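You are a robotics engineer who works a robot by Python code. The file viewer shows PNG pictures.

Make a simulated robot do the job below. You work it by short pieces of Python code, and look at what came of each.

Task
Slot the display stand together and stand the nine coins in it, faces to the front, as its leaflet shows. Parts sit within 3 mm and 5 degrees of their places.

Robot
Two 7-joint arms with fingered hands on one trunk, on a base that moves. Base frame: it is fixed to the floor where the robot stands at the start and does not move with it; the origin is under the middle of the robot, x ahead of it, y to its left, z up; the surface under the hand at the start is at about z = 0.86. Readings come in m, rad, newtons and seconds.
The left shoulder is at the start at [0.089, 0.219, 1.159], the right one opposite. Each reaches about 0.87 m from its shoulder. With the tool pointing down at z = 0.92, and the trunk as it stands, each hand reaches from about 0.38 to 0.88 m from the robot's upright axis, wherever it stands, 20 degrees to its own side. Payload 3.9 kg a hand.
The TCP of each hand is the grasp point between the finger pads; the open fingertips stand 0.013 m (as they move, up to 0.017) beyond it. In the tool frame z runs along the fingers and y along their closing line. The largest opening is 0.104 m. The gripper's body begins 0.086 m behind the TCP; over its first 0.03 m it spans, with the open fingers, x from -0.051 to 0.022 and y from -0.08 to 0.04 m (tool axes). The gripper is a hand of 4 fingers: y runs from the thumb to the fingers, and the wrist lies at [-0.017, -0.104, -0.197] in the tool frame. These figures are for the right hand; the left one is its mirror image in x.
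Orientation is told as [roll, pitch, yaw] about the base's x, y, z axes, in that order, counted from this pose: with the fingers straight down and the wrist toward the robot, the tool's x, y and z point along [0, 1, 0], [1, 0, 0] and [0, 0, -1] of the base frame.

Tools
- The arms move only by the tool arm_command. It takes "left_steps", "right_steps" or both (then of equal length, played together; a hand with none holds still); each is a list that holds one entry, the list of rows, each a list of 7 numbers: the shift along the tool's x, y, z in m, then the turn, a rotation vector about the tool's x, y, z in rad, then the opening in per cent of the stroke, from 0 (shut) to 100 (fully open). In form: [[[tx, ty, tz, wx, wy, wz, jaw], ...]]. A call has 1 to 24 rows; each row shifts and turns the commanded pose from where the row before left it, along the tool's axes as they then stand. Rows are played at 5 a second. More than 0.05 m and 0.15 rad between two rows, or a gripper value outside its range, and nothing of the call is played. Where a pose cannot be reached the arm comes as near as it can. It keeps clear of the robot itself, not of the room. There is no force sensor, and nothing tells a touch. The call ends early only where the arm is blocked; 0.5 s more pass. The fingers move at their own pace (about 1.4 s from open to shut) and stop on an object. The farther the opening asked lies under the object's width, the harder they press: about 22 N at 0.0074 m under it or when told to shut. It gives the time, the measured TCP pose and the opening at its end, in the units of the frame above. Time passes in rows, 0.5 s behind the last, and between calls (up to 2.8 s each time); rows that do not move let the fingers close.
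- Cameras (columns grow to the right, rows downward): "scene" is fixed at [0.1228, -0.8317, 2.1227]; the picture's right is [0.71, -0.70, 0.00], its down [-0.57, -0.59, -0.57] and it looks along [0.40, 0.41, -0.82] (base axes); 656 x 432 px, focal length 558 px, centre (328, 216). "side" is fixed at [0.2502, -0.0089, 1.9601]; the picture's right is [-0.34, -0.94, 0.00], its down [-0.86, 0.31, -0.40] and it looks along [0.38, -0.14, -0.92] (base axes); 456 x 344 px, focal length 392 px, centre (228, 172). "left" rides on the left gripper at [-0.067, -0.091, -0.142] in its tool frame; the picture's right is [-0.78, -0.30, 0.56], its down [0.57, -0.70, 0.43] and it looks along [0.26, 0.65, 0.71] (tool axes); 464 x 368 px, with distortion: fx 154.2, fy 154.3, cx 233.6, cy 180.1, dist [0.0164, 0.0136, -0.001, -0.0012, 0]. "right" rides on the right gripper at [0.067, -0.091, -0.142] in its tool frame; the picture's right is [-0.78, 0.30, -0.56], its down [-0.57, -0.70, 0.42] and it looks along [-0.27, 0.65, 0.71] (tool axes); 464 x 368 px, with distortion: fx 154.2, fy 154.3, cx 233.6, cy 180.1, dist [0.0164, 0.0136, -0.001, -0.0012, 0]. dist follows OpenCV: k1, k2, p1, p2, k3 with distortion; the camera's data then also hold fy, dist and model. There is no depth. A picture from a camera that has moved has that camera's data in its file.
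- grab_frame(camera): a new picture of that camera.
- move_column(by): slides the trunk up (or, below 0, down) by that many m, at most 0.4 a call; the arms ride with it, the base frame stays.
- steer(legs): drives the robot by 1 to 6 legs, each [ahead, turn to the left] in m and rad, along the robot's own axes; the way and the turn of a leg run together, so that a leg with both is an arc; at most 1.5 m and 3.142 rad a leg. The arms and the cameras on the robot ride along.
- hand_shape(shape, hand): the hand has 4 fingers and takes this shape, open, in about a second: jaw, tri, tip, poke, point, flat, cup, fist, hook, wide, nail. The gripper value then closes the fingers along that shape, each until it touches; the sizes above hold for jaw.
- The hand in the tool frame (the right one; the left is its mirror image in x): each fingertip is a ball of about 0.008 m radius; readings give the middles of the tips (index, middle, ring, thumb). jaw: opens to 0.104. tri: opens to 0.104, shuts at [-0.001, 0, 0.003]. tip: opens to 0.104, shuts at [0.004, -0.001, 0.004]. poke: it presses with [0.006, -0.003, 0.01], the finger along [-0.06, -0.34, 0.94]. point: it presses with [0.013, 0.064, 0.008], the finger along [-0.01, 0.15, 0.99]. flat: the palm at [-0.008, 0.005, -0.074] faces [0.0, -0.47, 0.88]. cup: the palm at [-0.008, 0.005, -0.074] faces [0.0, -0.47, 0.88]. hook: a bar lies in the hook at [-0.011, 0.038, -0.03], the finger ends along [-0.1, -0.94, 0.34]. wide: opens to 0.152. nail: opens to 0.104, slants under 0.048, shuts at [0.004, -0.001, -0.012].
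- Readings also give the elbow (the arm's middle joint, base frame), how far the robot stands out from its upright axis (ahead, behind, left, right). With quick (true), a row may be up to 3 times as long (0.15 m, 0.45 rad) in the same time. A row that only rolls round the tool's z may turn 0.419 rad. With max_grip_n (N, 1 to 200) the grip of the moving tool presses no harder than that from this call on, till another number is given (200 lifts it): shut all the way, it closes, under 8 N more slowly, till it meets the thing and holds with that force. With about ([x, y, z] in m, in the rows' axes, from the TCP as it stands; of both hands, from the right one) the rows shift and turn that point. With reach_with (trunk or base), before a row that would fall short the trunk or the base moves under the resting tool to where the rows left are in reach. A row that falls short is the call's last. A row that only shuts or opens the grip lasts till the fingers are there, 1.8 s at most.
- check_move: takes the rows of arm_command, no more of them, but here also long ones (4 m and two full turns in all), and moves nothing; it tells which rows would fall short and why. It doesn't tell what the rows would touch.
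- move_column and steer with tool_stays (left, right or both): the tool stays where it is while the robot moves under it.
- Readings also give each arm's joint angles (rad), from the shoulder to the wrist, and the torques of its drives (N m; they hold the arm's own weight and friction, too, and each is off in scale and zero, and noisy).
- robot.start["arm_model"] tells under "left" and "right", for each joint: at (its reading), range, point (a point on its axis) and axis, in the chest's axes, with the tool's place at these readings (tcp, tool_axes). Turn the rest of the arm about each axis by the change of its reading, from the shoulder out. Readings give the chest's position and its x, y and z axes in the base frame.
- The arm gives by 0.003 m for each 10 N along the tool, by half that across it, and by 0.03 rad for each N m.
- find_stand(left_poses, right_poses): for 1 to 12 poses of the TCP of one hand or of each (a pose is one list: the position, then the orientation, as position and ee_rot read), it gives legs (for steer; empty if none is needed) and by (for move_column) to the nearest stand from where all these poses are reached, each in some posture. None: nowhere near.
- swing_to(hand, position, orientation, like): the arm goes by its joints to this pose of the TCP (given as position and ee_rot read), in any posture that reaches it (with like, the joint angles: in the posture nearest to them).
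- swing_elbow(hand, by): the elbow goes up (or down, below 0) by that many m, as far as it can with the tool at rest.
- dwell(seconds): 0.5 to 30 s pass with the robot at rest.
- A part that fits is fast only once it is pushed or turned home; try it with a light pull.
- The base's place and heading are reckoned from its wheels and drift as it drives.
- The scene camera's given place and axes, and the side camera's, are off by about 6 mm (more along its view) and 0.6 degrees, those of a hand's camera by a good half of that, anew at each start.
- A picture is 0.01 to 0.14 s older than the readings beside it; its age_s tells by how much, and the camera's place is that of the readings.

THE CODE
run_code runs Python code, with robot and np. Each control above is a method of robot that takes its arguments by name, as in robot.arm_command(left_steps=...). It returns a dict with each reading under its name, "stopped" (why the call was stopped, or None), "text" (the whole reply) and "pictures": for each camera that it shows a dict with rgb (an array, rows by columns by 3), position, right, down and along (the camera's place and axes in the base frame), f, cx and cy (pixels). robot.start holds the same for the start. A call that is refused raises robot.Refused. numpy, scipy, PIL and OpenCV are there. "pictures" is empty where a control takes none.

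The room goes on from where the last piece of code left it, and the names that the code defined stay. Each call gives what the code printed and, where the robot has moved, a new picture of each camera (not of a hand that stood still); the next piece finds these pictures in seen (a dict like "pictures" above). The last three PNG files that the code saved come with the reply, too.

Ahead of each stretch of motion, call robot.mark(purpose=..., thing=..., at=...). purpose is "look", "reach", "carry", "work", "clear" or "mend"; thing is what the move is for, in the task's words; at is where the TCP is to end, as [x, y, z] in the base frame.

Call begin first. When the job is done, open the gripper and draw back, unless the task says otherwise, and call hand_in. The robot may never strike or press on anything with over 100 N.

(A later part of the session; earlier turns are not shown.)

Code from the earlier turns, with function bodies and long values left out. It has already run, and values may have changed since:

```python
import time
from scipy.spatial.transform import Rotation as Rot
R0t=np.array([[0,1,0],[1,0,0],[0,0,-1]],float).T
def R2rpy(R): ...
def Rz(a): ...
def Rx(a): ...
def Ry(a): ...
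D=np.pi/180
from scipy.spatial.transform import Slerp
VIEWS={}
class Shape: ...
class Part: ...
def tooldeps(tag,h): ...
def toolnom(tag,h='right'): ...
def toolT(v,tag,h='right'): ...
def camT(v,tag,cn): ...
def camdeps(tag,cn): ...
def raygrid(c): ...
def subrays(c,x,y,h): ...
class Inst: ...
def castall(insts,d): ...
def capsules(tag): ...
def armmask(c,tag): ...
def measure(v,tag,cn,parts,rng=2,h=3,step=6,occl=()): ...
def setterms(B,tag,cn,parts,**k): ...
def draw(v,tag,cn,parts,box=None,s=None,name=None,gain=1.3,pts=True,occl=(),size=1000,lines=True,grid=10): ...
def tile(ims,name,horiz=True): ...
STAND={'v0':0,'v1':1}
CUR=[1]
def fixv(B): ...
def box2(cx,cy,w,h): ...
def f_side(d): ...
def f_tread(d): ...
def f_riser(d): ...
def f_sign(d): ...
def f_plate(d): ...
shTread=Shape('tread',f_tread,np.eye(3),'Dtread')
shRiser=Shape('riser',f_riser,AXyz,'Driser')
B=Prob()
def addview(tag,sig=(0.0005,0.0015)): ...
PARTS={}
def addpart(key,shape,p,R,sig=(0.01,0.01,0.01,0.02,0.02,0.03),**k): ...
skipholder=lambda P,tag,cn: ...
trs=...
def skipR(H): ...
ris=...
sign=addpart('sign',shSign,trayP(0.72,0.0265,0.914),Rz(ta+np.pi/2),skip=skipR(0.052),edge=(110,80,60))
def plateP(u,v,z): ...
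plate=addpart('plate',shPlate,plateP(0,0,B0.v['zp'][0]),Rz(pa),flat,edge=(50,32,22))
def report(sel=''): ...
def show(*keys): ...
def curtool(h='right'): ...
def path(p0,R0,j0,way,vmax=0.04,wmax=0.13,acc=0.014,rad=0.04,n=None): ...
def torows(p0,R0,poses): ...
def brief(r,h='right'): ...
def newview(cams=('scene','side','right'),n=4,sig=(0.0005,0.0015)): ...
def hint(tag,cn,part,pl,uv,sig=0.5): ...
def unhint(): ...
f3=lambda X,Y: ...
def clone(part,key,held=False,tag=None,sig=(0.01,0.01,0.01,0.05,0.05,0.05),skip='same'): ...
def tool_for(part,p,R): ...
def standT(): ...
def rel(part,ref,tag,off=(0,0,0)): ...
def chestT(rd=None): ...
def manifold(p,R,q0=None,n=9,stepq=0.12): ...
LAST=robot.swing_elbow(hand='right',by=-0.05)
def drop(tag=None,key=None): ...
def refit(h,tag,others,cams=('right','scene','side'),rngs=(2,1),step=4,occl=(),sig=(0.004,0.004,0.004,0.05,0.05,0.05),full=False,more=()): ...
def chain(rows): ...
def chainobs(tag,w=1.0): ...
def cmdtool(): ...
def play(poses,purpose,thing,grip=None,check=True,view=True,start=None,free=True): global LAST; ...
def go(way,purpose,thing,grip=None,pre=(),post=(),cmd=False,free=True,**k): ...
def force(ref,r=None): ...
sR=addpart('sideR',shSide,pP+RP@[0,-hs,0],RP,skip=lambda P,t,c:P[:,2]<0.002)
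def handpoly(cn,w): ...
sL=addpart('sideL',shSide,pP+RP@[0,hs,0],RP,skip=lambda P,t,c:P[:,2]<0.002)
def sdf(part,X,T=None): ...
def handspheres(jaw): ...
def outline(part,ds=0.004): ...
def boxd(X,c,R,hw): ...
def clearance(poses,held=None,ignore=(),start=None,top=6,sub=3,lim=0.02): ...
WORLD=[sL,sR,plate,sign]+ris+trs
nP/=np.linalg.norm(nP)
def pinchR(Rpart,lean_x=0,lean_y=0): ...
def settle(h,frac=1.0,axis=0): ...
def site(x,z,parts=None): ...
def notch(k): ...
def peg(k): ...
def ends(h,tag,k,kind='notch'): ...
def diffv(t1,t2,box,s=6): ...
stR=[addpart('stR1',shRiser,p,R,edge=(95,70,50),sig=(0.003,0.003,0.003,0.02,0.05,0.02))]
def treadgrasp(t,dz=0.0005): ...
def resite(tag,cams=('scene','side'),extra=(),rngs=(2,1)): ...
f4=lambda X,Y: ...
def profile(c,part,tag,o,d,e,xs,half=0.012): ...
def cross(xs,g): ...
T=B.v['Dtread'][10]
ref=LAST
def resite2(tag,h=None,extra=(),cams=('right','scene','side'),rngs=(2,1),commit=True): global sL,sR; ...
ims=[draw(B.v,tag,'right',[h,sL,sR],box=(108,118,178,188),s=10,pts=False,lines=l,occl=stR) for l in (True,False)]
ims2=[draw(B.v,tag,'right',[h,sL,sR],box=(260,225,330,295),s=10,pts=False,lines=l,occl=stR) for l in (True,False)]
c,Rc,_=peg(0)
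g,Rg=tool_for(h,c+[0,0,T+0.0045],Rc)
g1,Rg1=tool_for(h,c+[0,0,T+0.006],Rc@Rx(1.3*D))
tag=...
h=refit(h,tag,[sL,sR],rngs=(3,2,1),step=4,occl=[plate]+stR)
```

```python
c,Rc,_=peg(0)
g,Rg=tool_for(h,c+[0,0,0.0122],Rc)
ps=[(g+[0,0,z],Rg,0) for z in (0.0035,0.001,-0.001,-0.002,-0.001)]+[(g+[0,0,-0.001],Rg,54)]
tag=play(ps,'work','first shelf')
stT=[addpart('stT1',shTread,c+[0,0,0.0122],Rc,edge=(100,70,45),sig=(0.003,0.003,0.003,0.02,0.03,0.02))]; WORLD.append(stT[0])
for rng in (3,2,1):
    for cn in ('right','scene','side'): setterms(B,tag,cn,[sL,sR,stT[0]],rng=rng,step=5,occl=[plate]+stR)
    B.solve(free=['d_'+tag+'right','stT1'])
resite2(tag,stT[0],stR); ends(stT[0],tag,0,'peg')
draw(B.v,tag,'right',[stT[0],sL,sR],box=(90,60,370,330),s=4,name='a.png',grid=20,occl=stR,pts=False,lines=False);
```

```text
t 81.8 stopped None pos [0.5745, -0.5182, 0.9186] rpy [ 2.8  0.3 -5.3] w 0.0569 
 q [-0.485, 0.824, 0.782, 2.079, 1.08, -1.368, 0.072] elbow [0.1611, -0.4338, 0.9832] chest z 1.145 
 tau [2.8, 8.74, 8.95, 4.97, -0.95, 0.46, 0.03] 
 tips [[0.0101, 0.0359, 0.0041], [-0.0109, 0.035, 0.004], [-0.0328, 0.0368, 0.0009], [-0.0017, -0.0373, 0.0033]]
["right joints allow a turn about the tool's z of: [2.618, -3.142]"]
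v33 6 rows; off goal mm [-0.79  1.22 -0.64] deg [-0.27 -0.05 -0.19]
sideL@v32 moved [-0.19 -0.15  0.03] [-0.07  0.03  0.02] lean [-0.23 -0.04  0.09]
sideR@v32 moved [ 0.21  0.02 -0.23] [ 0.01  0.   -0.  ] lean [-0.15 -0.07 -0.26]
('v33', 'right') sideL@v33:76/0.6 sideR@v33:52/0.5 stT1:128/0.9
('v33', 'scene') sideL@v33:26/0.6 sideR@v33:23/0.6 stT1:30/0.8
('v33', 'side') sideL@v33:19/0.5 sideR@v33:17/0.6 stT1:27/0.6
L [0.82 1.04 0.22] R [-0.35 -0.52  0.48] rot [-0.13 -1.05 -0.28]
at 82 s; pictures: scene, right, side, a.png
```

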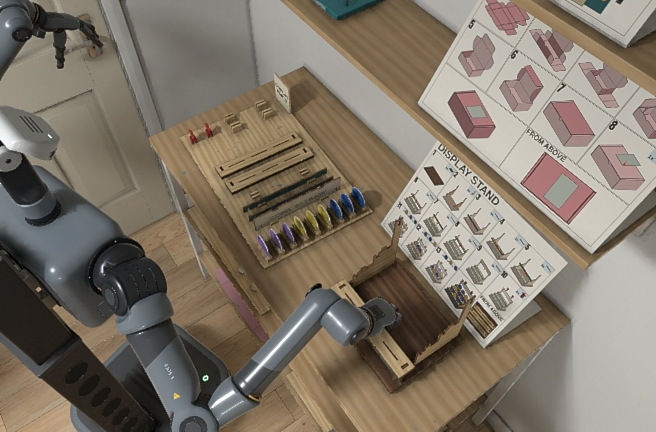

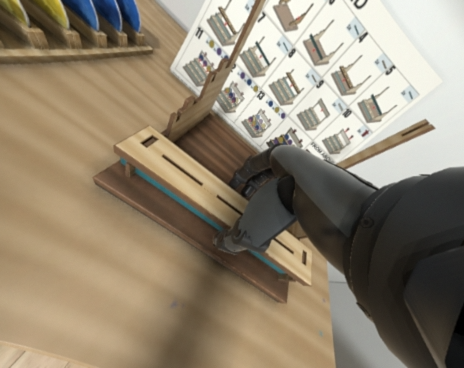

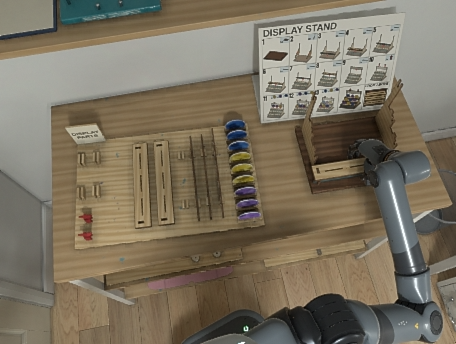

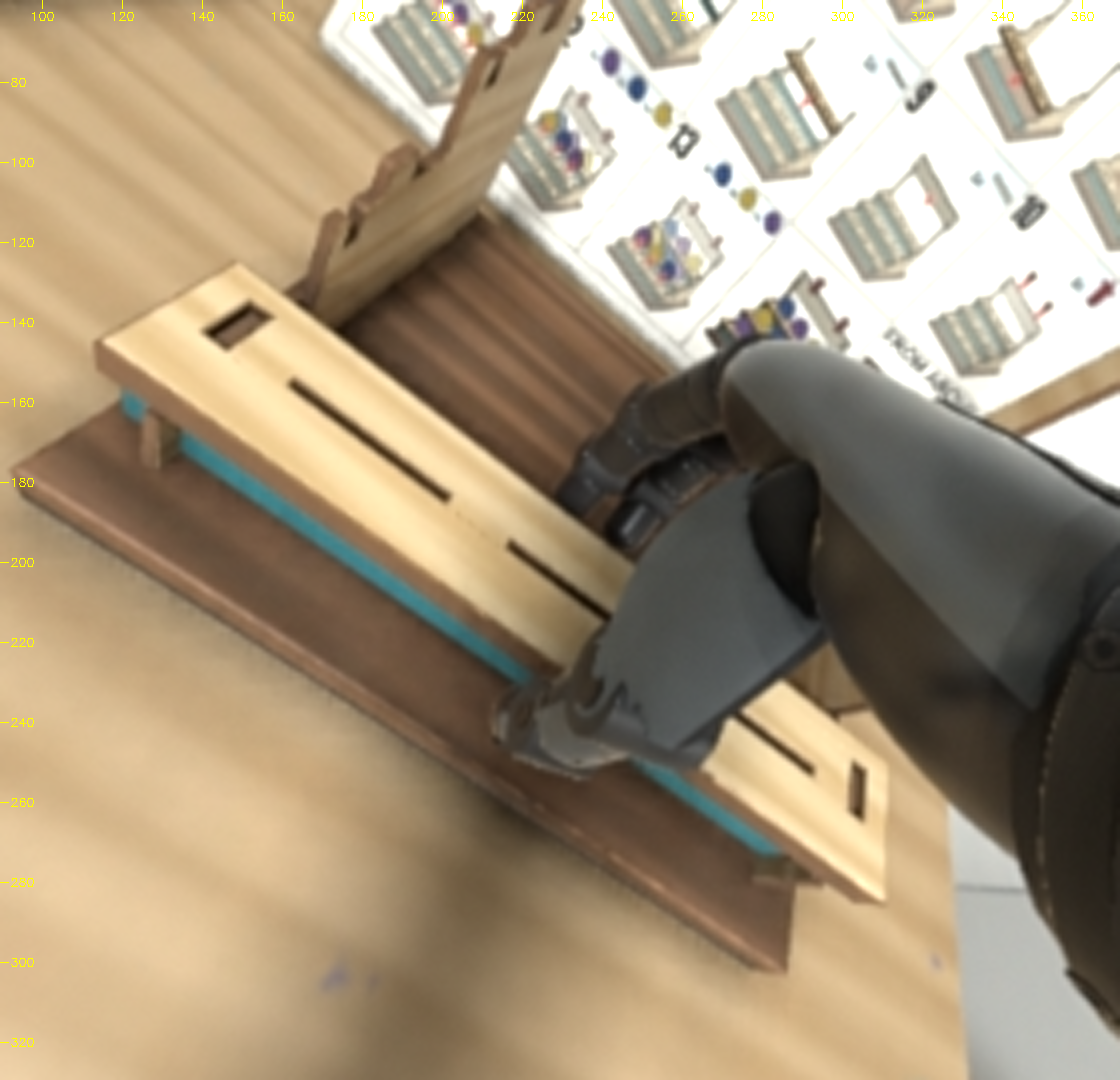

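```python
def addview(tag,sig=None):
    STAND[tag]=CUR[0] if tag not in STAND else STAND[tag]
    for hh in ('right','left'):
        if (tag,hh) in VIEWS and 'd_'+tag+hh not in B.v: B.add('d_'+tag+hh,np.zeros(6),[0.0008]*3+[0.0018]*3)
for k in B.v:
    if k.startswith('d_'): B.prior[k][1][:]=[0.0008]*3+[0.0018]*3
t0=time.time(); B.solve(); print(time.time()-t0); show('right','scene','side','plate','riser2','tread2')
r2=ris[1]; p,R=r2.local(B.v); R=Rz(np.arctan2(R[1,0],R[0,0])); Rg=pinchR(R,6); g=p+R@[0.001,0,-0.005]; pre=g+[0,0,0.03]
tp,tR=cmdtool(); mid=Slerp([0,1],Rot.from_matrix([tR,Rg]))
way=[(tp+[-0.008,0,0.08],tR,50),(np.array([0.64,-0.26,1.0]),mid(0.55).as_matrix(),25),(pre+[-0.005,-0.01,0.05],Rg,15),(pre,Rg,15)]
ps=path(tp,tR,54,way,vmax=0.048,acc=0.014,rad=[0.04,0.1,0.04,0]); print(len(ps))
clearance(ps,lim=0.019); clearance([(g,Rg,15)])
tag=play(ps,'reach','second riser',start=(tp,tR))
for rng in (2,1):
    for cn in ('right','scene','side'): setterms(B,tag,cn,ris[1:]+[sign]+trs[1:],rng=rng,step=6)
    B.solve(free=['d_'+tag+'right'])
report(tag+'|'); show('d_'+tag+'right')
draw(B.v,tag,'right',ris[1:]+[sign]+trs[1:],box=(0,60,380,368),s=3,name='a.png',grid=20);
```

```text
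45.05279493331909
right [-0.55  0.07 -6.07 -3.93 -3.6  -5.19] sd [0.22 0.2  0.23 0.49 0.46 0.46]
scene [-5.16  1.32  2.39  7.15  5.9  -6.72] sd [0.62 0.6  0.58 0.41 0.43 0.39]
side [ 1.54 -0.49  2.7  -0.78 -9.93 -0.98] sd [0.55 0.8  0.47 0.69 0.44 0.37]
plate [ 643.7 -530.3  877.8] rot [0.04 0.01 0.04] sd [0.23 0.18 0.2 ] [0.02 0.03 0.04]
riser2 [718.7 -60.5 891.1] rot [ 0.15 -0.    0.23] sd [0.26 0.22 0.28] [0.09 0.21 0.04]
tread2 [753.1 100.1 879.9] rot [0.01 0.   0.19] sd [0.26 0.25 0.26] [0.02 0.03 0.03]
19
clear: hand/index0-stT1 5.9@0.0; hand/index0-riser2 15.6@18.0
clear: hand/thumb0-riser3 4.3@0.0; hand/index0-riser2 4.8@0.0; hand/middle0-tray 5.3@0.0; hand/middle0-table 11.9@0.0
t 86.1 stopped None pos [0.7189, -0.0595, 0.9151] rpy [ 1.   3.7 87. ] w 0.0159 
 q [0.744, 0.862, -0.503, 1.745, 1.499, -1.449, -0.6] elbow [0.4553, -0.3531, 1.0322] chest z 1.1474 
 tau [15.35, 4.65, 9.8, 3.99, -0.49, 0.35, -0.06] 
 tips [[0.0077, 0.015, 0.0034], [-0.0112, 0.0151, 0.0036], [-0.0309, 0.016, -0.0001], [0.0005, -0.0158, 0.0033]]
["right joints allow a turn about the tool's z of: [2.094, -2.443]"]
v34 19 rows; off goal mm [-0.65  1.23 -1.02] deg [-0.05  0.24 -0.25]
('v34', 'right') riser2:20/0.4 riser3:33/0.5 sign:73/0.7 tread2:19/1.2 tread3:29/1.1
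('v34', 'scene') riser2:5/0.3 riser3:5/0.9 sign:7/0.7 tread2:14/0.8 tread3:15/0.7
('v34', 'side') riser2:6/0.4 riser3:7/0.6 sign:2/0.6 tread2:29/0.6 tread3:35/0.7
d_v34right [-0.35  0.84  0.52  0.75 -0.45  0.1 ] sd [0.1  0.05 0.12 0.68 1.06 0.32]
at 86 s; pictures: scene, right, side, a.png
```

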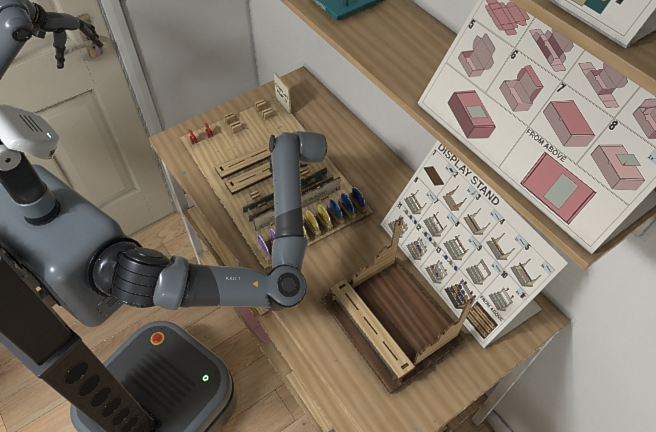

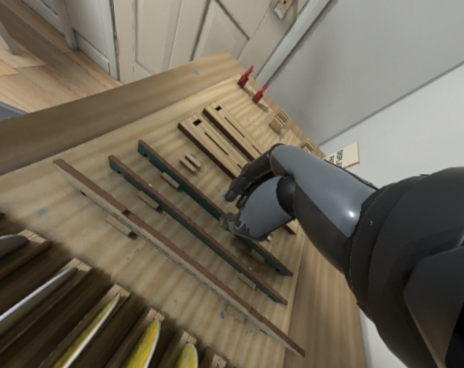

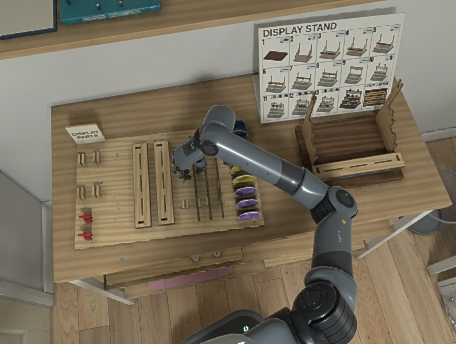

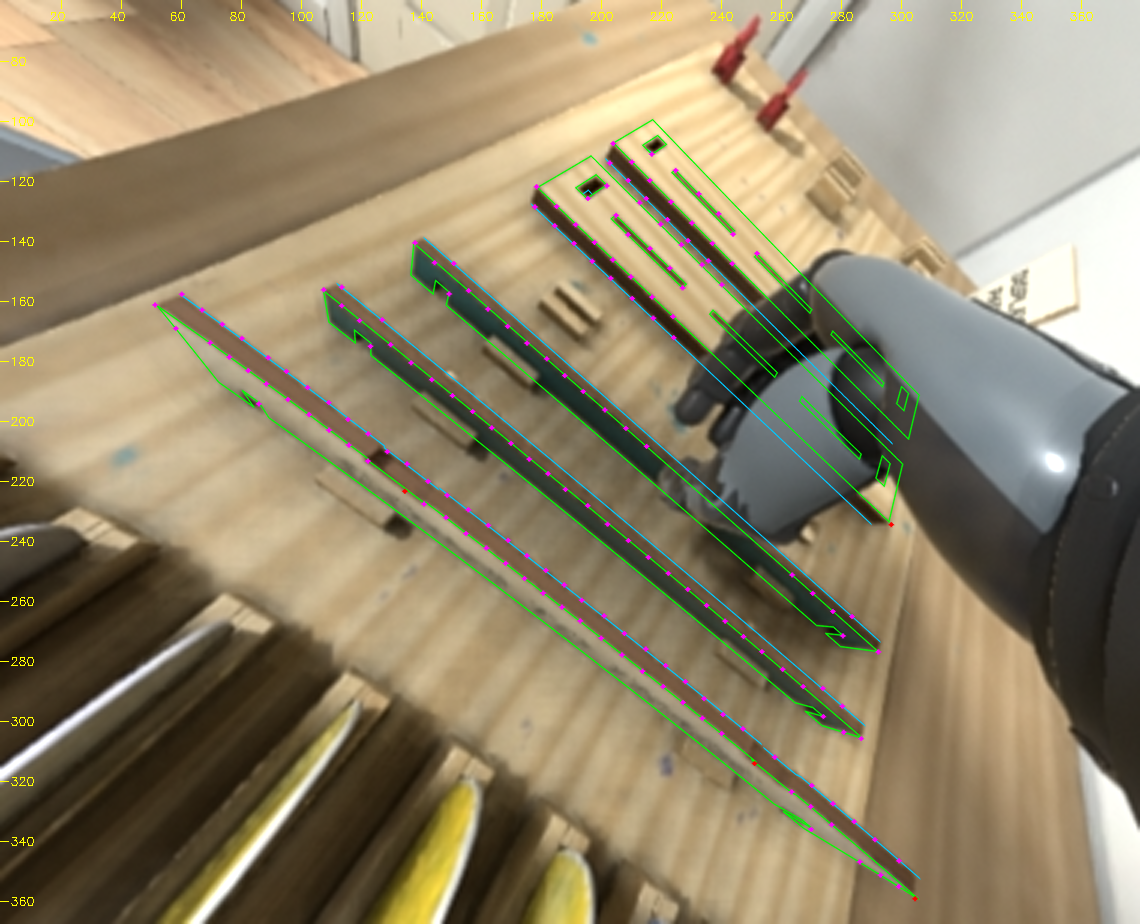

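```python
g=p+R@[0.001,0,-0.0045]
tag=go([(g,Rg,15)],'reach','second riser',post=[(g,Rg,0)],vmax=0.02,acc=0.007,free=False)
h=clone(r2,'holdR2',held=True,tag=tag,skip=skipR(0.0237))
h=refit(h,tag,ris[2:]+[sign]+trs[1:],rngs=(3,2,1),step=5)
print(rel(h,r2,tag)); WORLD.remove(r2)
hp_=settle(h,0.7); hp0=PARTS['holdR1@v22'].local(B.v); print(hp_.local(B.v)[0]*1000,Rot.from_matrix(hp_.local(B.v)[1]@hp0[1].T).as_rotvec()/D)
```

```text
t 88.2 stopped None pos [0.7184, -0.0615, 0.8872] rpy [ 0.5  4.1 87.5] w 0.0016 
 q [0.709, 0.85, -0.527, 1.735, 1.466, -1.41, -0.637] elbow [0.4505, -0.3488, 1.0226] chest z 1.1474 
 tau [14.64, 5.03, 9.79, 4.4, -0.59, 0.27, 0.01] 
 tips [[0.0073, 0.0096, 0.0039], [-0.0112, 0.0077, 0.0044], [-0.0292, 0.0043, 0.0004], [0.0002, -0.0072, 0.002]]
["right joints allow a turn about the tool's z of: [2.094, -2.618]"]
v35 5 rows; off goal mm [-1.77 -0.52  1.88] deg [-0.31 -0.13  0.26]
('v35', 'right') holdR2@v35:41/0.6 riser3:66/0.5 sign:100/0.7 tread2:29/1.0 tread3:41/1.2
('v35', 'scene') holdR2@v35:7/0.9 riser3:5/0.9 sign:8/0.7 tread2:19/0.7 tread3:20/0.7
('v35', 'side') holdR2@v35:6/0.1 riser3:7/0.4 sign:2/0.8 tread2:32/0.7 tread3:42/0.6
hold change [ 1.61 -0.31 -0.69] [1.44 0.16 0.06]
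holdR2@v35 [ 0.1 -0.9 -3.3] rot [-0.09  1.45 -0.06] sd [0.25 0.17 0.19] [0.15 0.25 0.09]
d_v35right [-1.38  1.28  0.69  2.44 -0.91  1.25] sd [0.08 0.06 0.11 0.57 0.88 0.28]
(array([ 0.921 ,  0.3911, -0.0663]), array([-0.1654,  1.5768, -0.1232]))
[ 0.0033 -0.5113 -3.335 ] [-1.1566  2.9644 -1.9204]
at 88 s; pictures: scene, right, side
```

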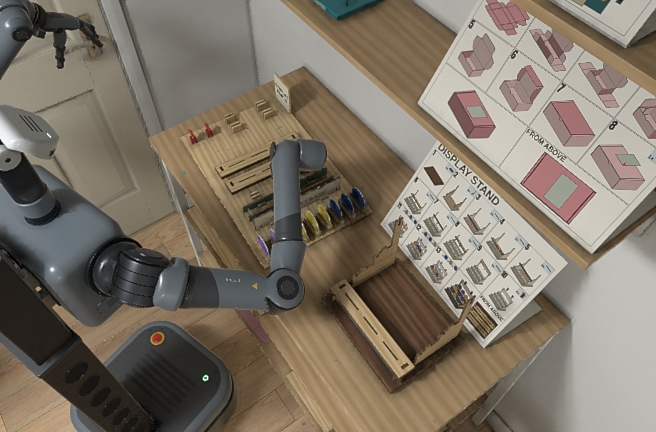

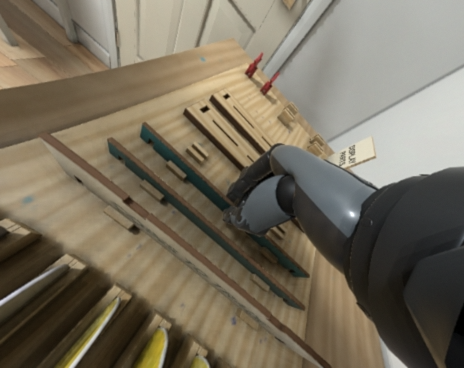

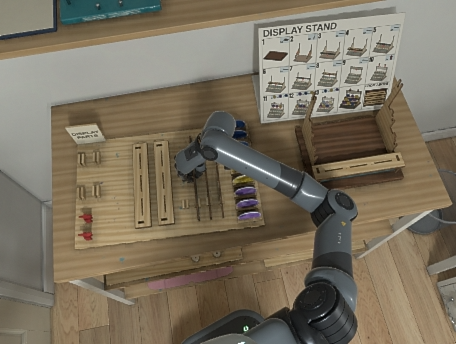

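```python
hp_=addpart('holdR2@pred',shRiser,h.local(B.v)[0]+[0.0005,0.0005,-0.0005],hp0[1],held=True,edge=h.edge)
c,Rc,_=notch(1); H=B.v['Driser'][1]
g,Rg=tool_for(hp_,c+[0,0,H+0.011],Rc); print(g,R2rpy(Rg)/D)
tp,tR=cmdtool(); mid=Slerp([0,1],Rot.from_matrix([tR,Rg]))
way=[(tp+[0,0,0.10],tR,0),(np.array([0.63,-0.27,1.03]),mid(0.65).as_matrix(),0),(g+Rc@[-0.018,0.02,0.06],Rg,0),(g,Rg,0)]
ps=path(tp,tR,0,way,vmax=0.045,acc=0.012,rad=[0.04,0.08,0.035,0]); print(len(ps))
clearance(ps[1:],held=hp_,top=8,lim=0.019)
tag=play(ps+[ps[-1]],'carry','second riser',start=(tp,tR))
h=refit(hp_,tag,[sL,sR,stT[0]],rngs=(4,3,2,1),step=4,occl=[plate]+stR,sig=(0.004,0.004,0.004,0.1,0.1,0.1)); ends(h,tag,1)
draw(B.v,tag,'right',[h,sL,sR,stT[0]],box=(60,60,370,340),s=4,name='a.png',grid=20,occl=stR);
```

```text
[ 0.6197 -0.5263  0.9711] [ 2.714  -1.8231  1.3968]
20
clear: load-sideR@v33 10.5@18.0; load-sideL@v33 10.5@18.0
t 92.6 stopped None pos [0.6189, -0.5265, 0.9702] rpy [ 2.6 -2.   1.6] w 0.0015 
 q [-0.353, 0.988, 0.785, 1.925, 1.218, -1.4, -0.028] elbow [0.204, -0.4586, 1.0125] chest z 1.1469 
 tau [4.3, 9.84, 8.89, 4.12, -1.01, 0.66, 0.02] 
 tips [[0.0073, 0.0096, 0.0039], [-0.0114, 0.0073, 0.0028], [-0.0303, 0.0033, 0.0002], [0.0009, -0.0066, 0.0017]]
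["right joints allow a turn about the tool's z of: [2.793, -1.92]"]
v36 21 rows; off goal mm [ 0.23  0.86 -0.3 ] deg [-0.12 -0.18  0.21]
('v36', 'right') holdR2@v36:79/0.7 sideL@v33:72/0.7 sideR@v33:26/1.1 stT1:150/1.1
('v36', 'scene') holdR2@v36:15/1.5 sideL@v33:24/0.5 sideR@v33:25/0.5 stT1:24/1.2
('v36', 'side') holdR2@v36:16/2.0 sideL@v33:19/0.5 sideR@v33:9/0.7 stT1:38/0.5
hold change [-0.2   0.35  0.05] [-0.91  1.19 -0.27]
holdR2@v36 [ 0.4 -0.  -3.7] rot [ 1.34 -0.67  0.27] sd [0.12 0.09 0.1 ] [0.08 0.18 0.06]
d_v36right [-0.79 -0.38 -0.64  1.57 -2.29  3.39] sd [0.04 0.04 0.05 0.67 0.41 0.27]
L [-0.07  0.33 13.74] R [1.17 0.32 8.76] rot [ 1.1  -0.8   0.29]
at 93 s; pictures: scene, right, side, a.png
```

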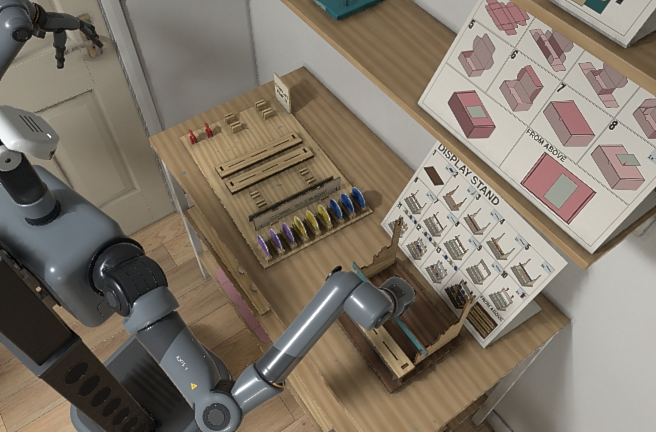

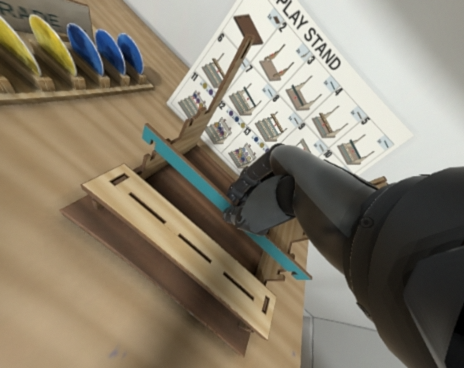

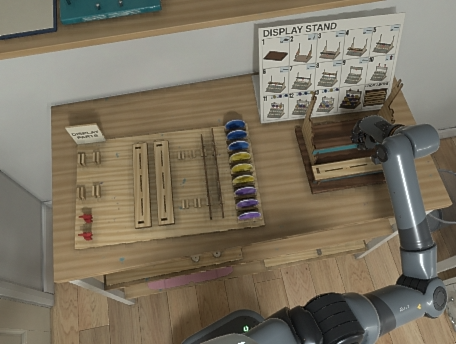

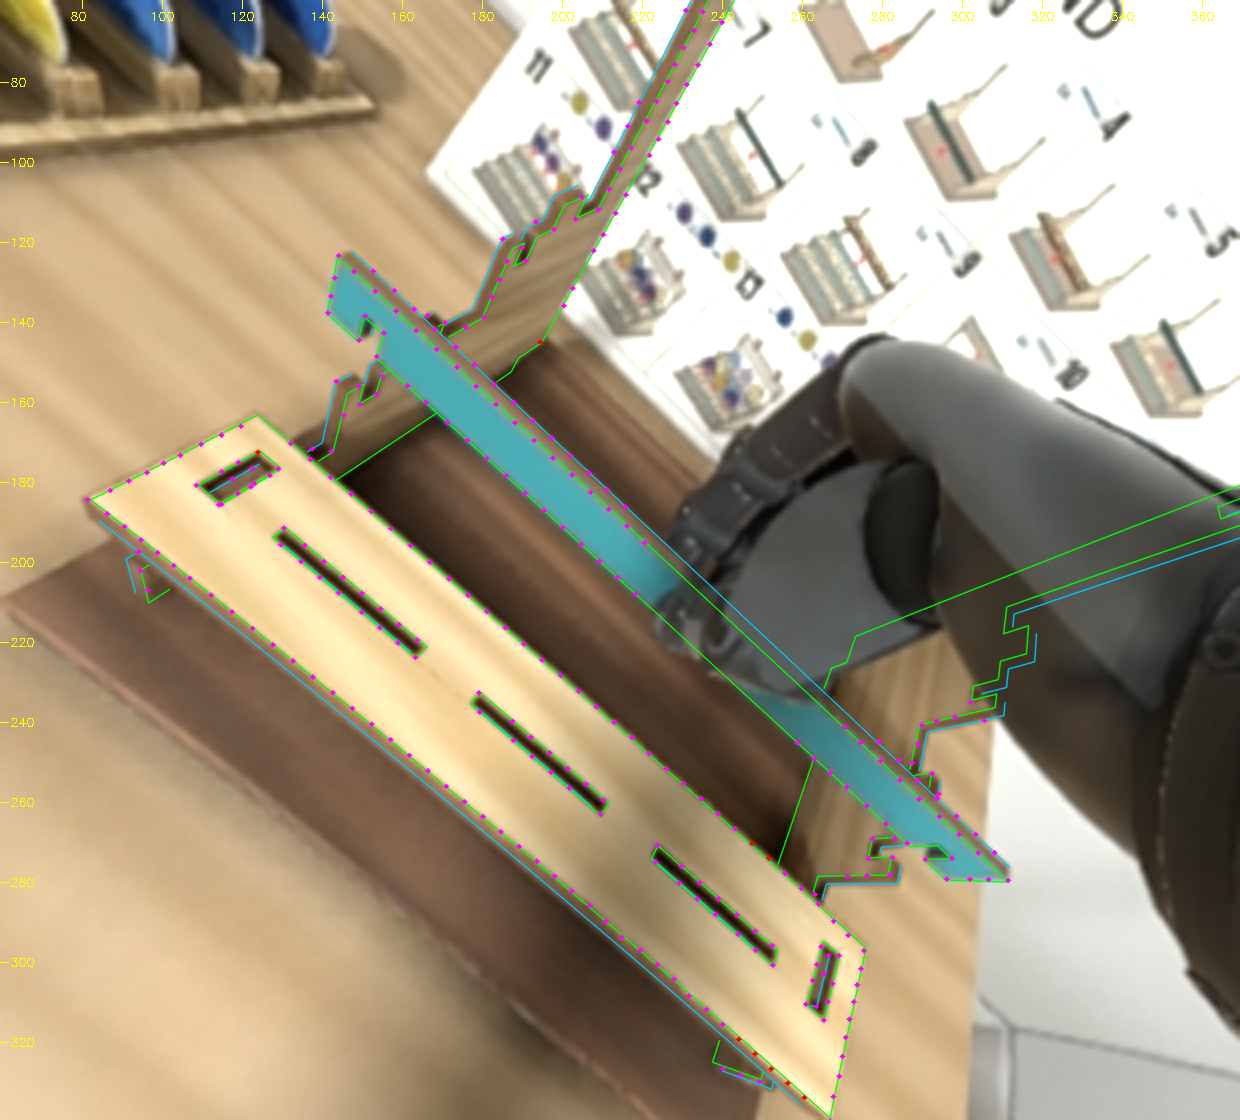

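```python
for it in range(2):
    B.solve(free=[h.key,'d_v36right','d_v33right','stT1',sL.key,sR.key])
    for cn in ('right','scene','side'): setterms(B,tag,cn,[h,sL,sR,stT[0]],rng=1,step=4,occl=[plate]+stR)
B.solve(free=[h.key,'d_v36right','d_v33right','stT1',sL.key,sR.key])
report(tag+'|'); ends(h,tag,1); ends(stT[0],tag,0,'peg'); show('d_v36right','Driser','Dtread')
tile([draw(B.v,tag,'scene',[h,sL,sR],box=(385,310,440,365),s=12),draw(B.v,tag,'side',[h,sL,sR],box=(305,125,365,185),s=12)],'c.png')
```

```text
('v36', 'right') holdR2@v36:79/0.7 sideL@v33:73/0.6 sideR@v33:26/0.9 stT1:149/0.9
('v36', 'scene') holdR2@v36:15/1.4 sideL@v33:24/0.5 sideR@v33:26/0.5 stT1:24/1.0
('v36', 'side') holdR2@v36:16/2.0 sideL@v33:18/0.5 sideR@v33:9/0.7 stT1:38/0.4
L [-0.03  0.38 13.6 ] R [1.36 0.32 8.6 ] rot [ 1.17 -0.78  0.31]
L [ 1.04  1.21 -0.18] R [ 0.06 -0.49  0.25] rot [-0.12 -1.52 -0.23]
d_v36right [-0.84 -0.39 -0.53  0.86 -0.91  3.  ] sd [0.06 0.06 0.14 0.97 0.77 0.46]
Driser [134.37  23.42 119.79   6.75  11.4    4.55] sd 
Dtread [134.14 -27.31  16.92 120.39  18.08   7.6   -5.08  53.07   4.23  74.27  13.02] sd
at 93 s; pictures: c.png
```

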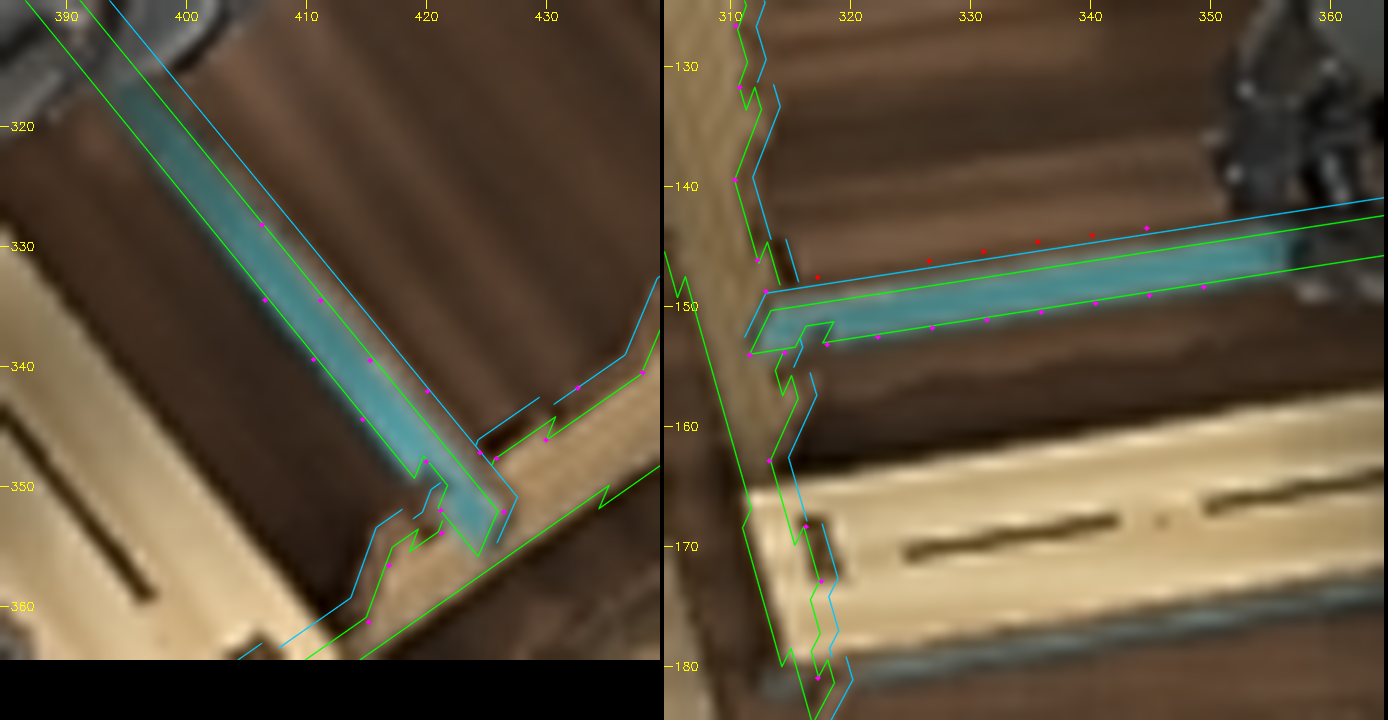

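```python
c,Rc,_=notch(1)
g,Rg=tool_for(h,c+[0,0,H-0.005],Rc); tp,tR=curtool(); sl_=Slerp([0,1],Rot.from_matrix([tR,Rg]))
ps=[(g+[0,0,0.013],sl_(0.5).as_matrix(),0),(g+[0,0,0.009],Rg,0),(g+[0,0,0.006],Rg,0),(g+[0,0,0.003],Rg,0),(g,Rg,0)]
ref=LAST
tag=play(ps,'carry','second riser')
h=refit(h,tag,[sL,sR,stT[0]],rngs=(3,2,1),step=4,occl=[plate]+stR); ends(h,tag,1); print(force(ref))
```

```text
t 94.1 stopped None pos [0.6191, -0.5252, 0.9557] rpy [ 1.5 -1.1  1.2] w 0.0015 
 q [-0.363, 0.976, 0.749, 1.932, 1.18, -1.377, -0.023] elbow [0.2026, -0.4574, 1.0095] chest z 1.1469 
 tau [3.98, 9.28, 9.38, 3.88, -1.02, 0.56, 0.01] 
 tips [[0.0073, 0.0096, 0.0039], [-0.0114, 0.0073, 0.0028], [-0.0303, 0.0033, 0.0002], [0.0009, -0.0066, 0.0017]]
["right joints allow a turn about the tool's z of: [2.793, -1.92]"]
v37 5 rows; off goal mm [-0.05  0.18 -0.25] deg [ 0.06 -0.06  0.08]
('v37', 'right') holdR2@v37:78/0.7 sideL@v33:90/0.6 sideR@v33:27/0.9 stT1:165/0.9
('v37', 'scene') holdR2@v37:16/1.4 sideL@v33:24/0.4 sideR@v33:25/0.4 stT1:24/0.9
('v37', 'side') holdR2@v37:14/0.9 sideL@v33:19/0.6 sideR@v33:10/0.7 stT1:34/0.4
hold change [-0.55 -0.42 -0.16] [-0.57  0.2  -0.24]
holdR2@v37 [-0.1 -0.4 -3.8] rot [ 0.3  -0.53  0.23] sd [0.14 0.11 0.12] [0.1  0.2  0.07]
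d_v37right [ 0.1   0.34  0.07 -0.78 -1.18  3.4 ] sd [0.03 0.02 0.04 0.47 0.33 0.23]
L [-0.07 -0.06 -4.46] R [ 0.41 -0.22 -5.88] rot [ 0.31 -0.63  0.1 ]
[-0.7286 -0.1313  0.2011]
at 94 s; pictures: scene, right, side
```

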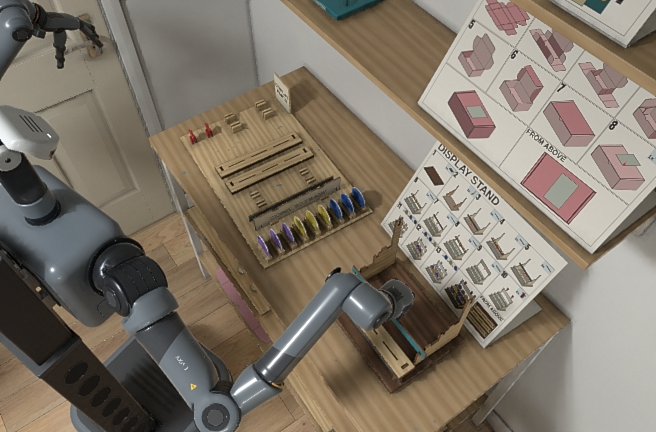

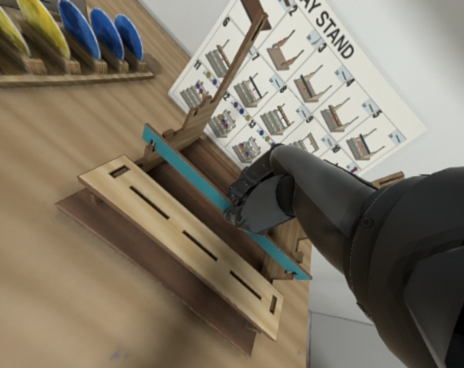

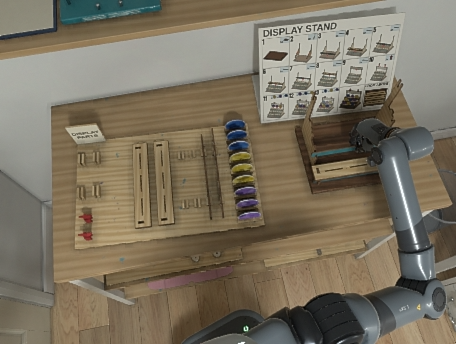

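```python
g,Rg=tool_for(h,c+[0,0,H],Rc)
ps=[(g+[0,0,-z],Rg,0) for z in (0.0075,0.0105,0.013,0.016,0.0195,0.0225,0.0245,0.025)]
ref=LAST
tag=play(ps,'work','second riser',free=False)
h=refit(h,tag,[sL,sR,stT[0]],rngs=(3,2,1),step=4,occl=[plate]+stR); ends(h,tag,1); print(force(ref))
```

```text
t 95.8 stopped None pos [0.6195, -0.527, 0.9377] rpy [ 1.3 -0.5  1. ] w 0.0015 
 q [-0.365, 0.96, 0.716, 1.918, 1.159, -1.351, -0.033] elbow [0.2011, -0.4532, 1.0013] chest z 1.1469 
 tau [2.77, 8.58, 7.43, 4.08, -0.81, 0.33, 0.05] 
 tips [[0.0073, 0.0096, 0.0039], [-0.0114, 0.0073, 0.0028], [-0.0303, 0.0033, 0.0002], [0.0009, -0.0066, 0.0017]]
["right joints allow a turn about the tool's z of: [2.793, -2.967]"]
v38 8 rows; off goal mm [ 1.16 -1.22  1.07] deg [ 0.25 -0.    0.18]
('v38', 'right') holdR2@v38:75/0.5 sideL@v33:102/0.8 sideR@v33:38/0.9 stT1:203/1.0
('v38', 'scene') holdR2@v38:13/0.8 sideL@v33:24/1.0 sideR@v33:27/0.6 stT1:22/1.4
('v38', 'side') holdR2@v38:15/0.6 sideL@v33:20/1.3 sideR@v33:11/1.6 stT1:33/1.7
hold change [0.52 0.44 0.58] [-0.46 -0.39  0.34]
holdR2@v38 [ 0.4  0.  -3.3] rot [-0.29 -0.51 -0.35] sd [0.19 0.13 0.15] [0.12 0.18 0.08]
d_v38right [ 0.64 -1.54 -1.23 -2.83 -0.05 -0.82] sd [0.02 0.02 0.03 0.35 0.28 0.21]
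L [  0.6    0.05 -23.24] R [  0.01  -0.16 -23.28] rot [-0.02 -0.63 -0.15]
[ 0.6399  0.7875 -3.3695]
at 96 s; pictures: scene, right, side
```

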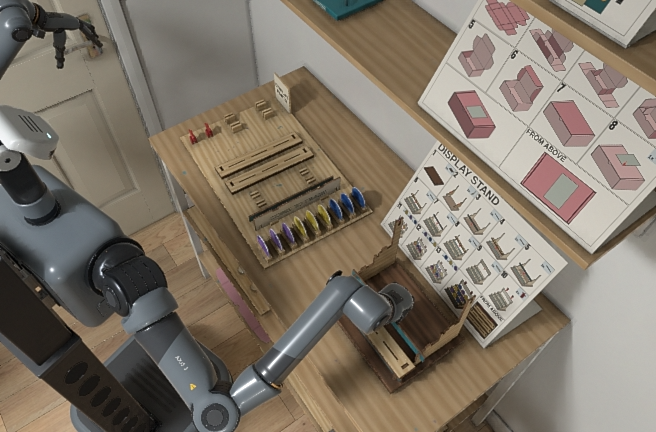

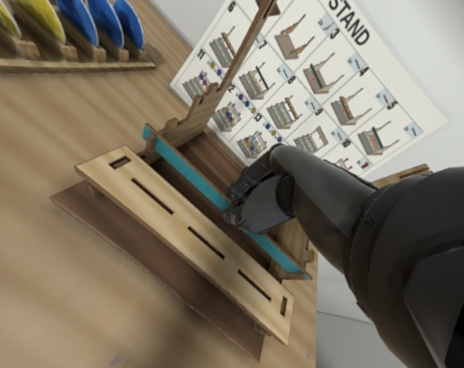

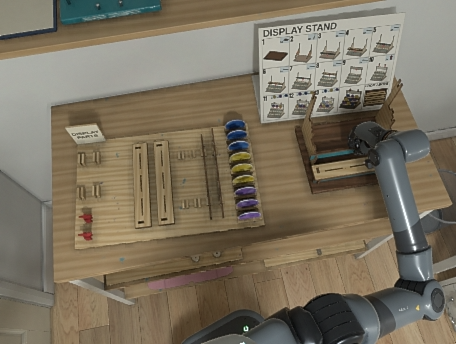

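```python
p,R=h.T(B.v,tag)
stR.append(addpart('stR2',shRiser,p,R,edge=(95,70,50),sig=(0.003,0.003,0.003,0.02,0.05,0.02))); WORLD.append(stR[1])
def treadgrasp(t):
    p,R=t.local(B.v); dt=B.v['Dtread']; R=Rz(np.arctan2(R[1,0],R[0,0]))
    return p+R@[(dt[1]+dt[2])/2+0.0005,0.0,0.0036],R@R0t@Rz(-np.arcsin(-nP[0])*0.5)@Ry(4*D)
def pick_shelf_reach(t,name,jaw_rel=20):
    g,Rg=treadgrasp(t); pre=g+[0,0,0.025]
    tp,tR=cmdtool(); cur=curtool()[0]; u=tp.copy(); u[2]=cur[2]-0.0005
    mid=Slerp([0,1],Rot.from_matrix([tR,Rg])); zz=max(1.0,u[2]+0.07)
    way=[(np.r_[u[:2]+[-0.012,0],zz],tR,25),(np.array([0.63,-0.25,zz]),mid(0.5).as_matrix(),40),(pre+[-0.005,-0.04,0.055],Rg,50),(pre,Rg,50)]
    ps=[(u,tR,0),(u,tR,jaw_rel)]+path(u,tR,jaw_rel,way,vmax=0.049,acc=0.016,rad=[0.04,0.1,0.04,0]); print(len(ps))
    clearance(ps[1:],top=8,lim=0.019); clearance([(g,Rg,50)])
    return ps,(tp,tR)
ps,st=pick_shelf_reach(trs[1],'second shelf')
tag=play(ps,'reach','second shelf',start=st)
for rng in (2,1):
    for cn in ('right','scene','side'): setterms(B,tag,cn,trs[1:]+[ris[2],sign],rng=rng,step=6)
    B.solve(free=['d_'+tag+'right'])
report(tag+'|'); show('d_'+tag+'right')
def restand(tag,cams=('scene','side'),h=None,rngs=(2,1),others=()):
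    """fresh instances of every part of the stand for this view"""
    global sL,sR
    old=[sL,sR]+stT+stR; new=[]
    for o in old:
        drop(tag,o.key)
        sg={'side':(0.001,0.001,0.0002,0.02,0.002,0.004),'tread':(0.001,0.001,0.0003,0.002,0.008,0.006),'riser':(0.0008,0.0008,0.0002,0.002,0.02,0.004),'sign':(0.002,0.002,0.0005,0.004,0.02,0.01)}[o.shape.name]
        key=o.key.split('@')[0]+'@'+tag
        while key in PARTS: key+='x'
        new.append(clone(o,key,sig=sg))
    for rng in rngs:
        for cn in cams: setterms(B,tag,cn,new+([h] if h else [])+list(others),rng=rng,step=5,occl=[plate])
        B.solve(free=[n.key for n in new]+(['d_'+tag+'right'] if 'right' in cams else [])+([h.key] if h else []))
    for n,o in zip(new,old):
        print('  ',o.key,'moved',*[q.round(2) for q in rel(n,o,tag)],'tilt',rel(n,plate,tag)[1].round(2)); WORLD.remove(o); WORLD.append(n)
    sL,sR=new[:2]; stT[:]=new[2:2+len(stT)]; stR[:]=new[2+len(stT):]; report(tag+'|')
restand(tag)
draw(B.v,tag,'right',trs[1:],box=(0,60,380,368),s=3,name='a.png',grid=20);
```

```text
20
clear: hand/index0-stR2 5.3@1.0; hand/thumb0-stT1 7.5@0.0
clear: hand/thumb0-tread3 1.5@0.0; hand/middle0-tray 3.1@0.0; hand/index0-tread2 3.3@0.0; hand/middle0-table 9.8@0.0
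t 101.2 stopped None pos [0.7529, 0.095, 0.9069] rpy [ 4.   0.2 82.4] w 0.051 
 q [1.005, 0.525, -0.698, 1.398, 1.384, -1.306, -0.454] elbow [0.508, -0.2394, 1.0428] chest z 1.147 
 tau [17.23, 3.68, 9.45, 5.29, -0.59, 0.47, 0.08] 
 tips [[0.0103, 0.0328, 0.0036], [-0.0115, 0.0336, 0.0047], [-0.0315, 0.0336, 0.0001], [0.0, -0.0348, 0.0031]]
["right joints allow a turn about the tool's z of: [2.967, -0.698]"]
v39 20 rows; off goal mm [ 0.03  1.34 -1.52] deg [-0.14  0.25 -0.1 ]
('v39', 'right') tread2:49/0.9 tread3:118/0.8
('v39', 'scene') tread2:10/0.5 tread3:13/0.9 riser3:6/1.2 sign:8/0.5
('v39', 'side') tread2:17/0.8 tread3:21/0.9 riser3:5/0.3 sign:2/0.4
d_v39right [-0.76 -0.49 -0.76  1.86 -1.47  1.02] sd [0.05 0.03 0.06 1.1  0.65 0.21]
   sideL@v33 moved [ 0.83 -0.12  0.01] [0.05 0.05 0.07] tilt [-0.19  0.07  0.16]
   sideR@v33 moved [ 0.27 -0.29 -0.05] [-0.1   0.1  -0.04] tilt [-0.23  0.05 -0.34]
   stT1 moved [ 0.6  -0.09  0.21] [ 0.03 -1.69 -0.03] tilt [-0.13 -3.22 -0.25]
   stR1 moved [-0.03  0.07  0.02] [ 0.04 -0.82 -0.32] tilt [-0.25 -2.3  -0.3 ]
   stR2 moved [-0.56 -0.36 -0.05] [ 0.04 -1.97 -0.07] tilt [-0.02 -2.61 -0.2 ]
('v39', 'right') tread2:49/0.9 tread3:118/0.8
('v39', 'scene') tread2:10/0.5 tread3:13/0.9 riser3:6/1.2 sign:8/0.5 sideL@v39:20/0.6 sideR@v39:18/0.6 stT1@v39:50/0.9 stR1@v39:16/0.5 stR2@v39:30/0.7
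('v39', 'side') tread2:17/0.8 tread3:21/0.9 riser3:5/0.3 sign:2/0.4 sideL@v39:14/0.7 sideR@v39:16/0.6 stT1@v39:46/0.7 stR1@v39:15/0.9 stR2@v39:15/0.3
at 101 s; pictures: scene, right, side, a.png
```

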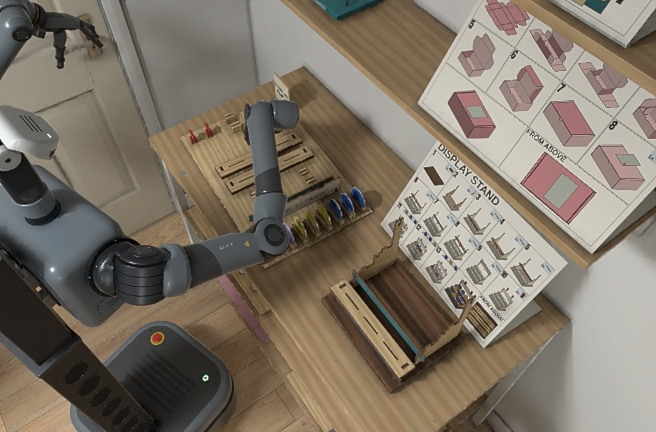

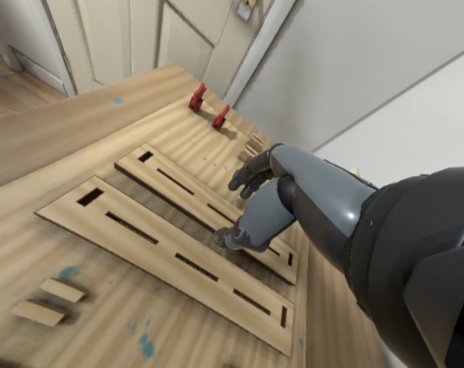

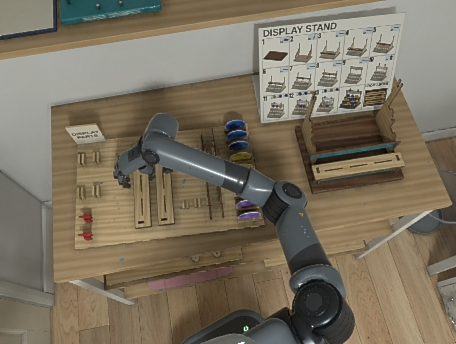

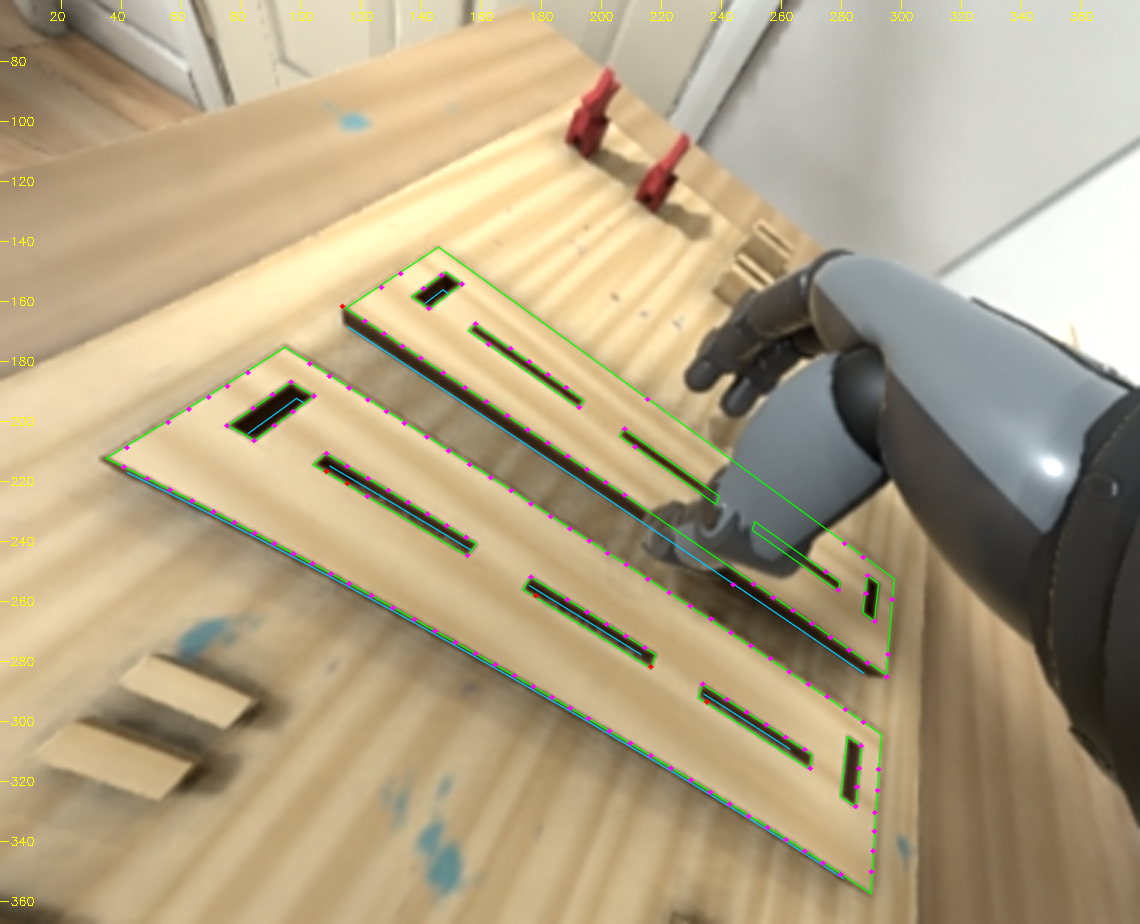

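```python
def pick_shelf(t,name,key,others):
    g,Rg=treadgrasp(t); tp,tR=curtool()
    ps=path(tp,tR,50,[(g+[0,0,0.012],Rg,50),(g,Rg,50)],vmax=0.012,acc=0.005,rad=0.005)+[(g,Rg,0)]
    ref=LAST
    tag=play(ps,'reach',name,free=False)
    h=clone(t,key,held=True,tag=tag)
    h=refit(h,tag,others,rngs=(4,3,2,1),step=5)
    tp,tR=curtool(); p,R=h.T(B.v,tag); print(rel(h,t,tag),force(ref),'tcp in tread',R.T@(tp-p)*1000)
    return h,tag
h,tag=pick_shelf(trs[1],'second shelf','holdT2',[trs[2]])
```

```text
t 103.4 stopped None pos [0.7519, 0.0944, 0.8838] rpy [ 3.7 -0.2 82.7] w 0.0423 
 q [0.97, 0.515, -0.71, 1.388, 1.368, -1.269, -0.49] elbow [0.5015, -0.2424, 1.0315] chest z 1.147 
 tau [17.49, 3.12, 9.28, 5.28, -0.37, 0.45, 0.05] 
 tips [[0.0099, 0.0288, 0.0034], [-0.0111, 0.028, 0.0041], [-0.0316, 0.0256, 0.0001], [-0.0002, -0.0302, 0.003]]
["right joints allow a turn about the tool's z of: [2.967, -0.698]"]
v40 6 rows; off goal mm [ 0.09  0.12 -0.71] deg [ 0.14 -0.16  0.45]
('v40', 'right') holdT2@v40:84/0.7 tread3:173/0.9
('v40', 'scene') holdT2@v40:13/0.6 tread3:17/0.9
('v40', 'side') holdT2@v40:16/0.7 tread3:20/0.6
hold change [-0.1  -0.71  0.35] [ 0.12 -0.05  0.07]
holdT2@v40 [-0.6  3.8  3.2] rot [-0.06  0.12 -0.06] sd [0.07 0.05 0.09] [0.06 0.17 0.03]
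d_v40right [ 0.18 -0.37 -0.56 -0.72  2.17  1.69] sd [0.04 0.01 0.1  1.5  0.6  0.19]
(array([-1.0756, -0.0274,  0.2174]), array([ 0.0636,  0.1002, -0.1641])) [-0.6393  0.5009 -0.0663] tcp in tread [-3.8628  0.0625  3.2394]
at 103 s; pictures: scene, right, side
```

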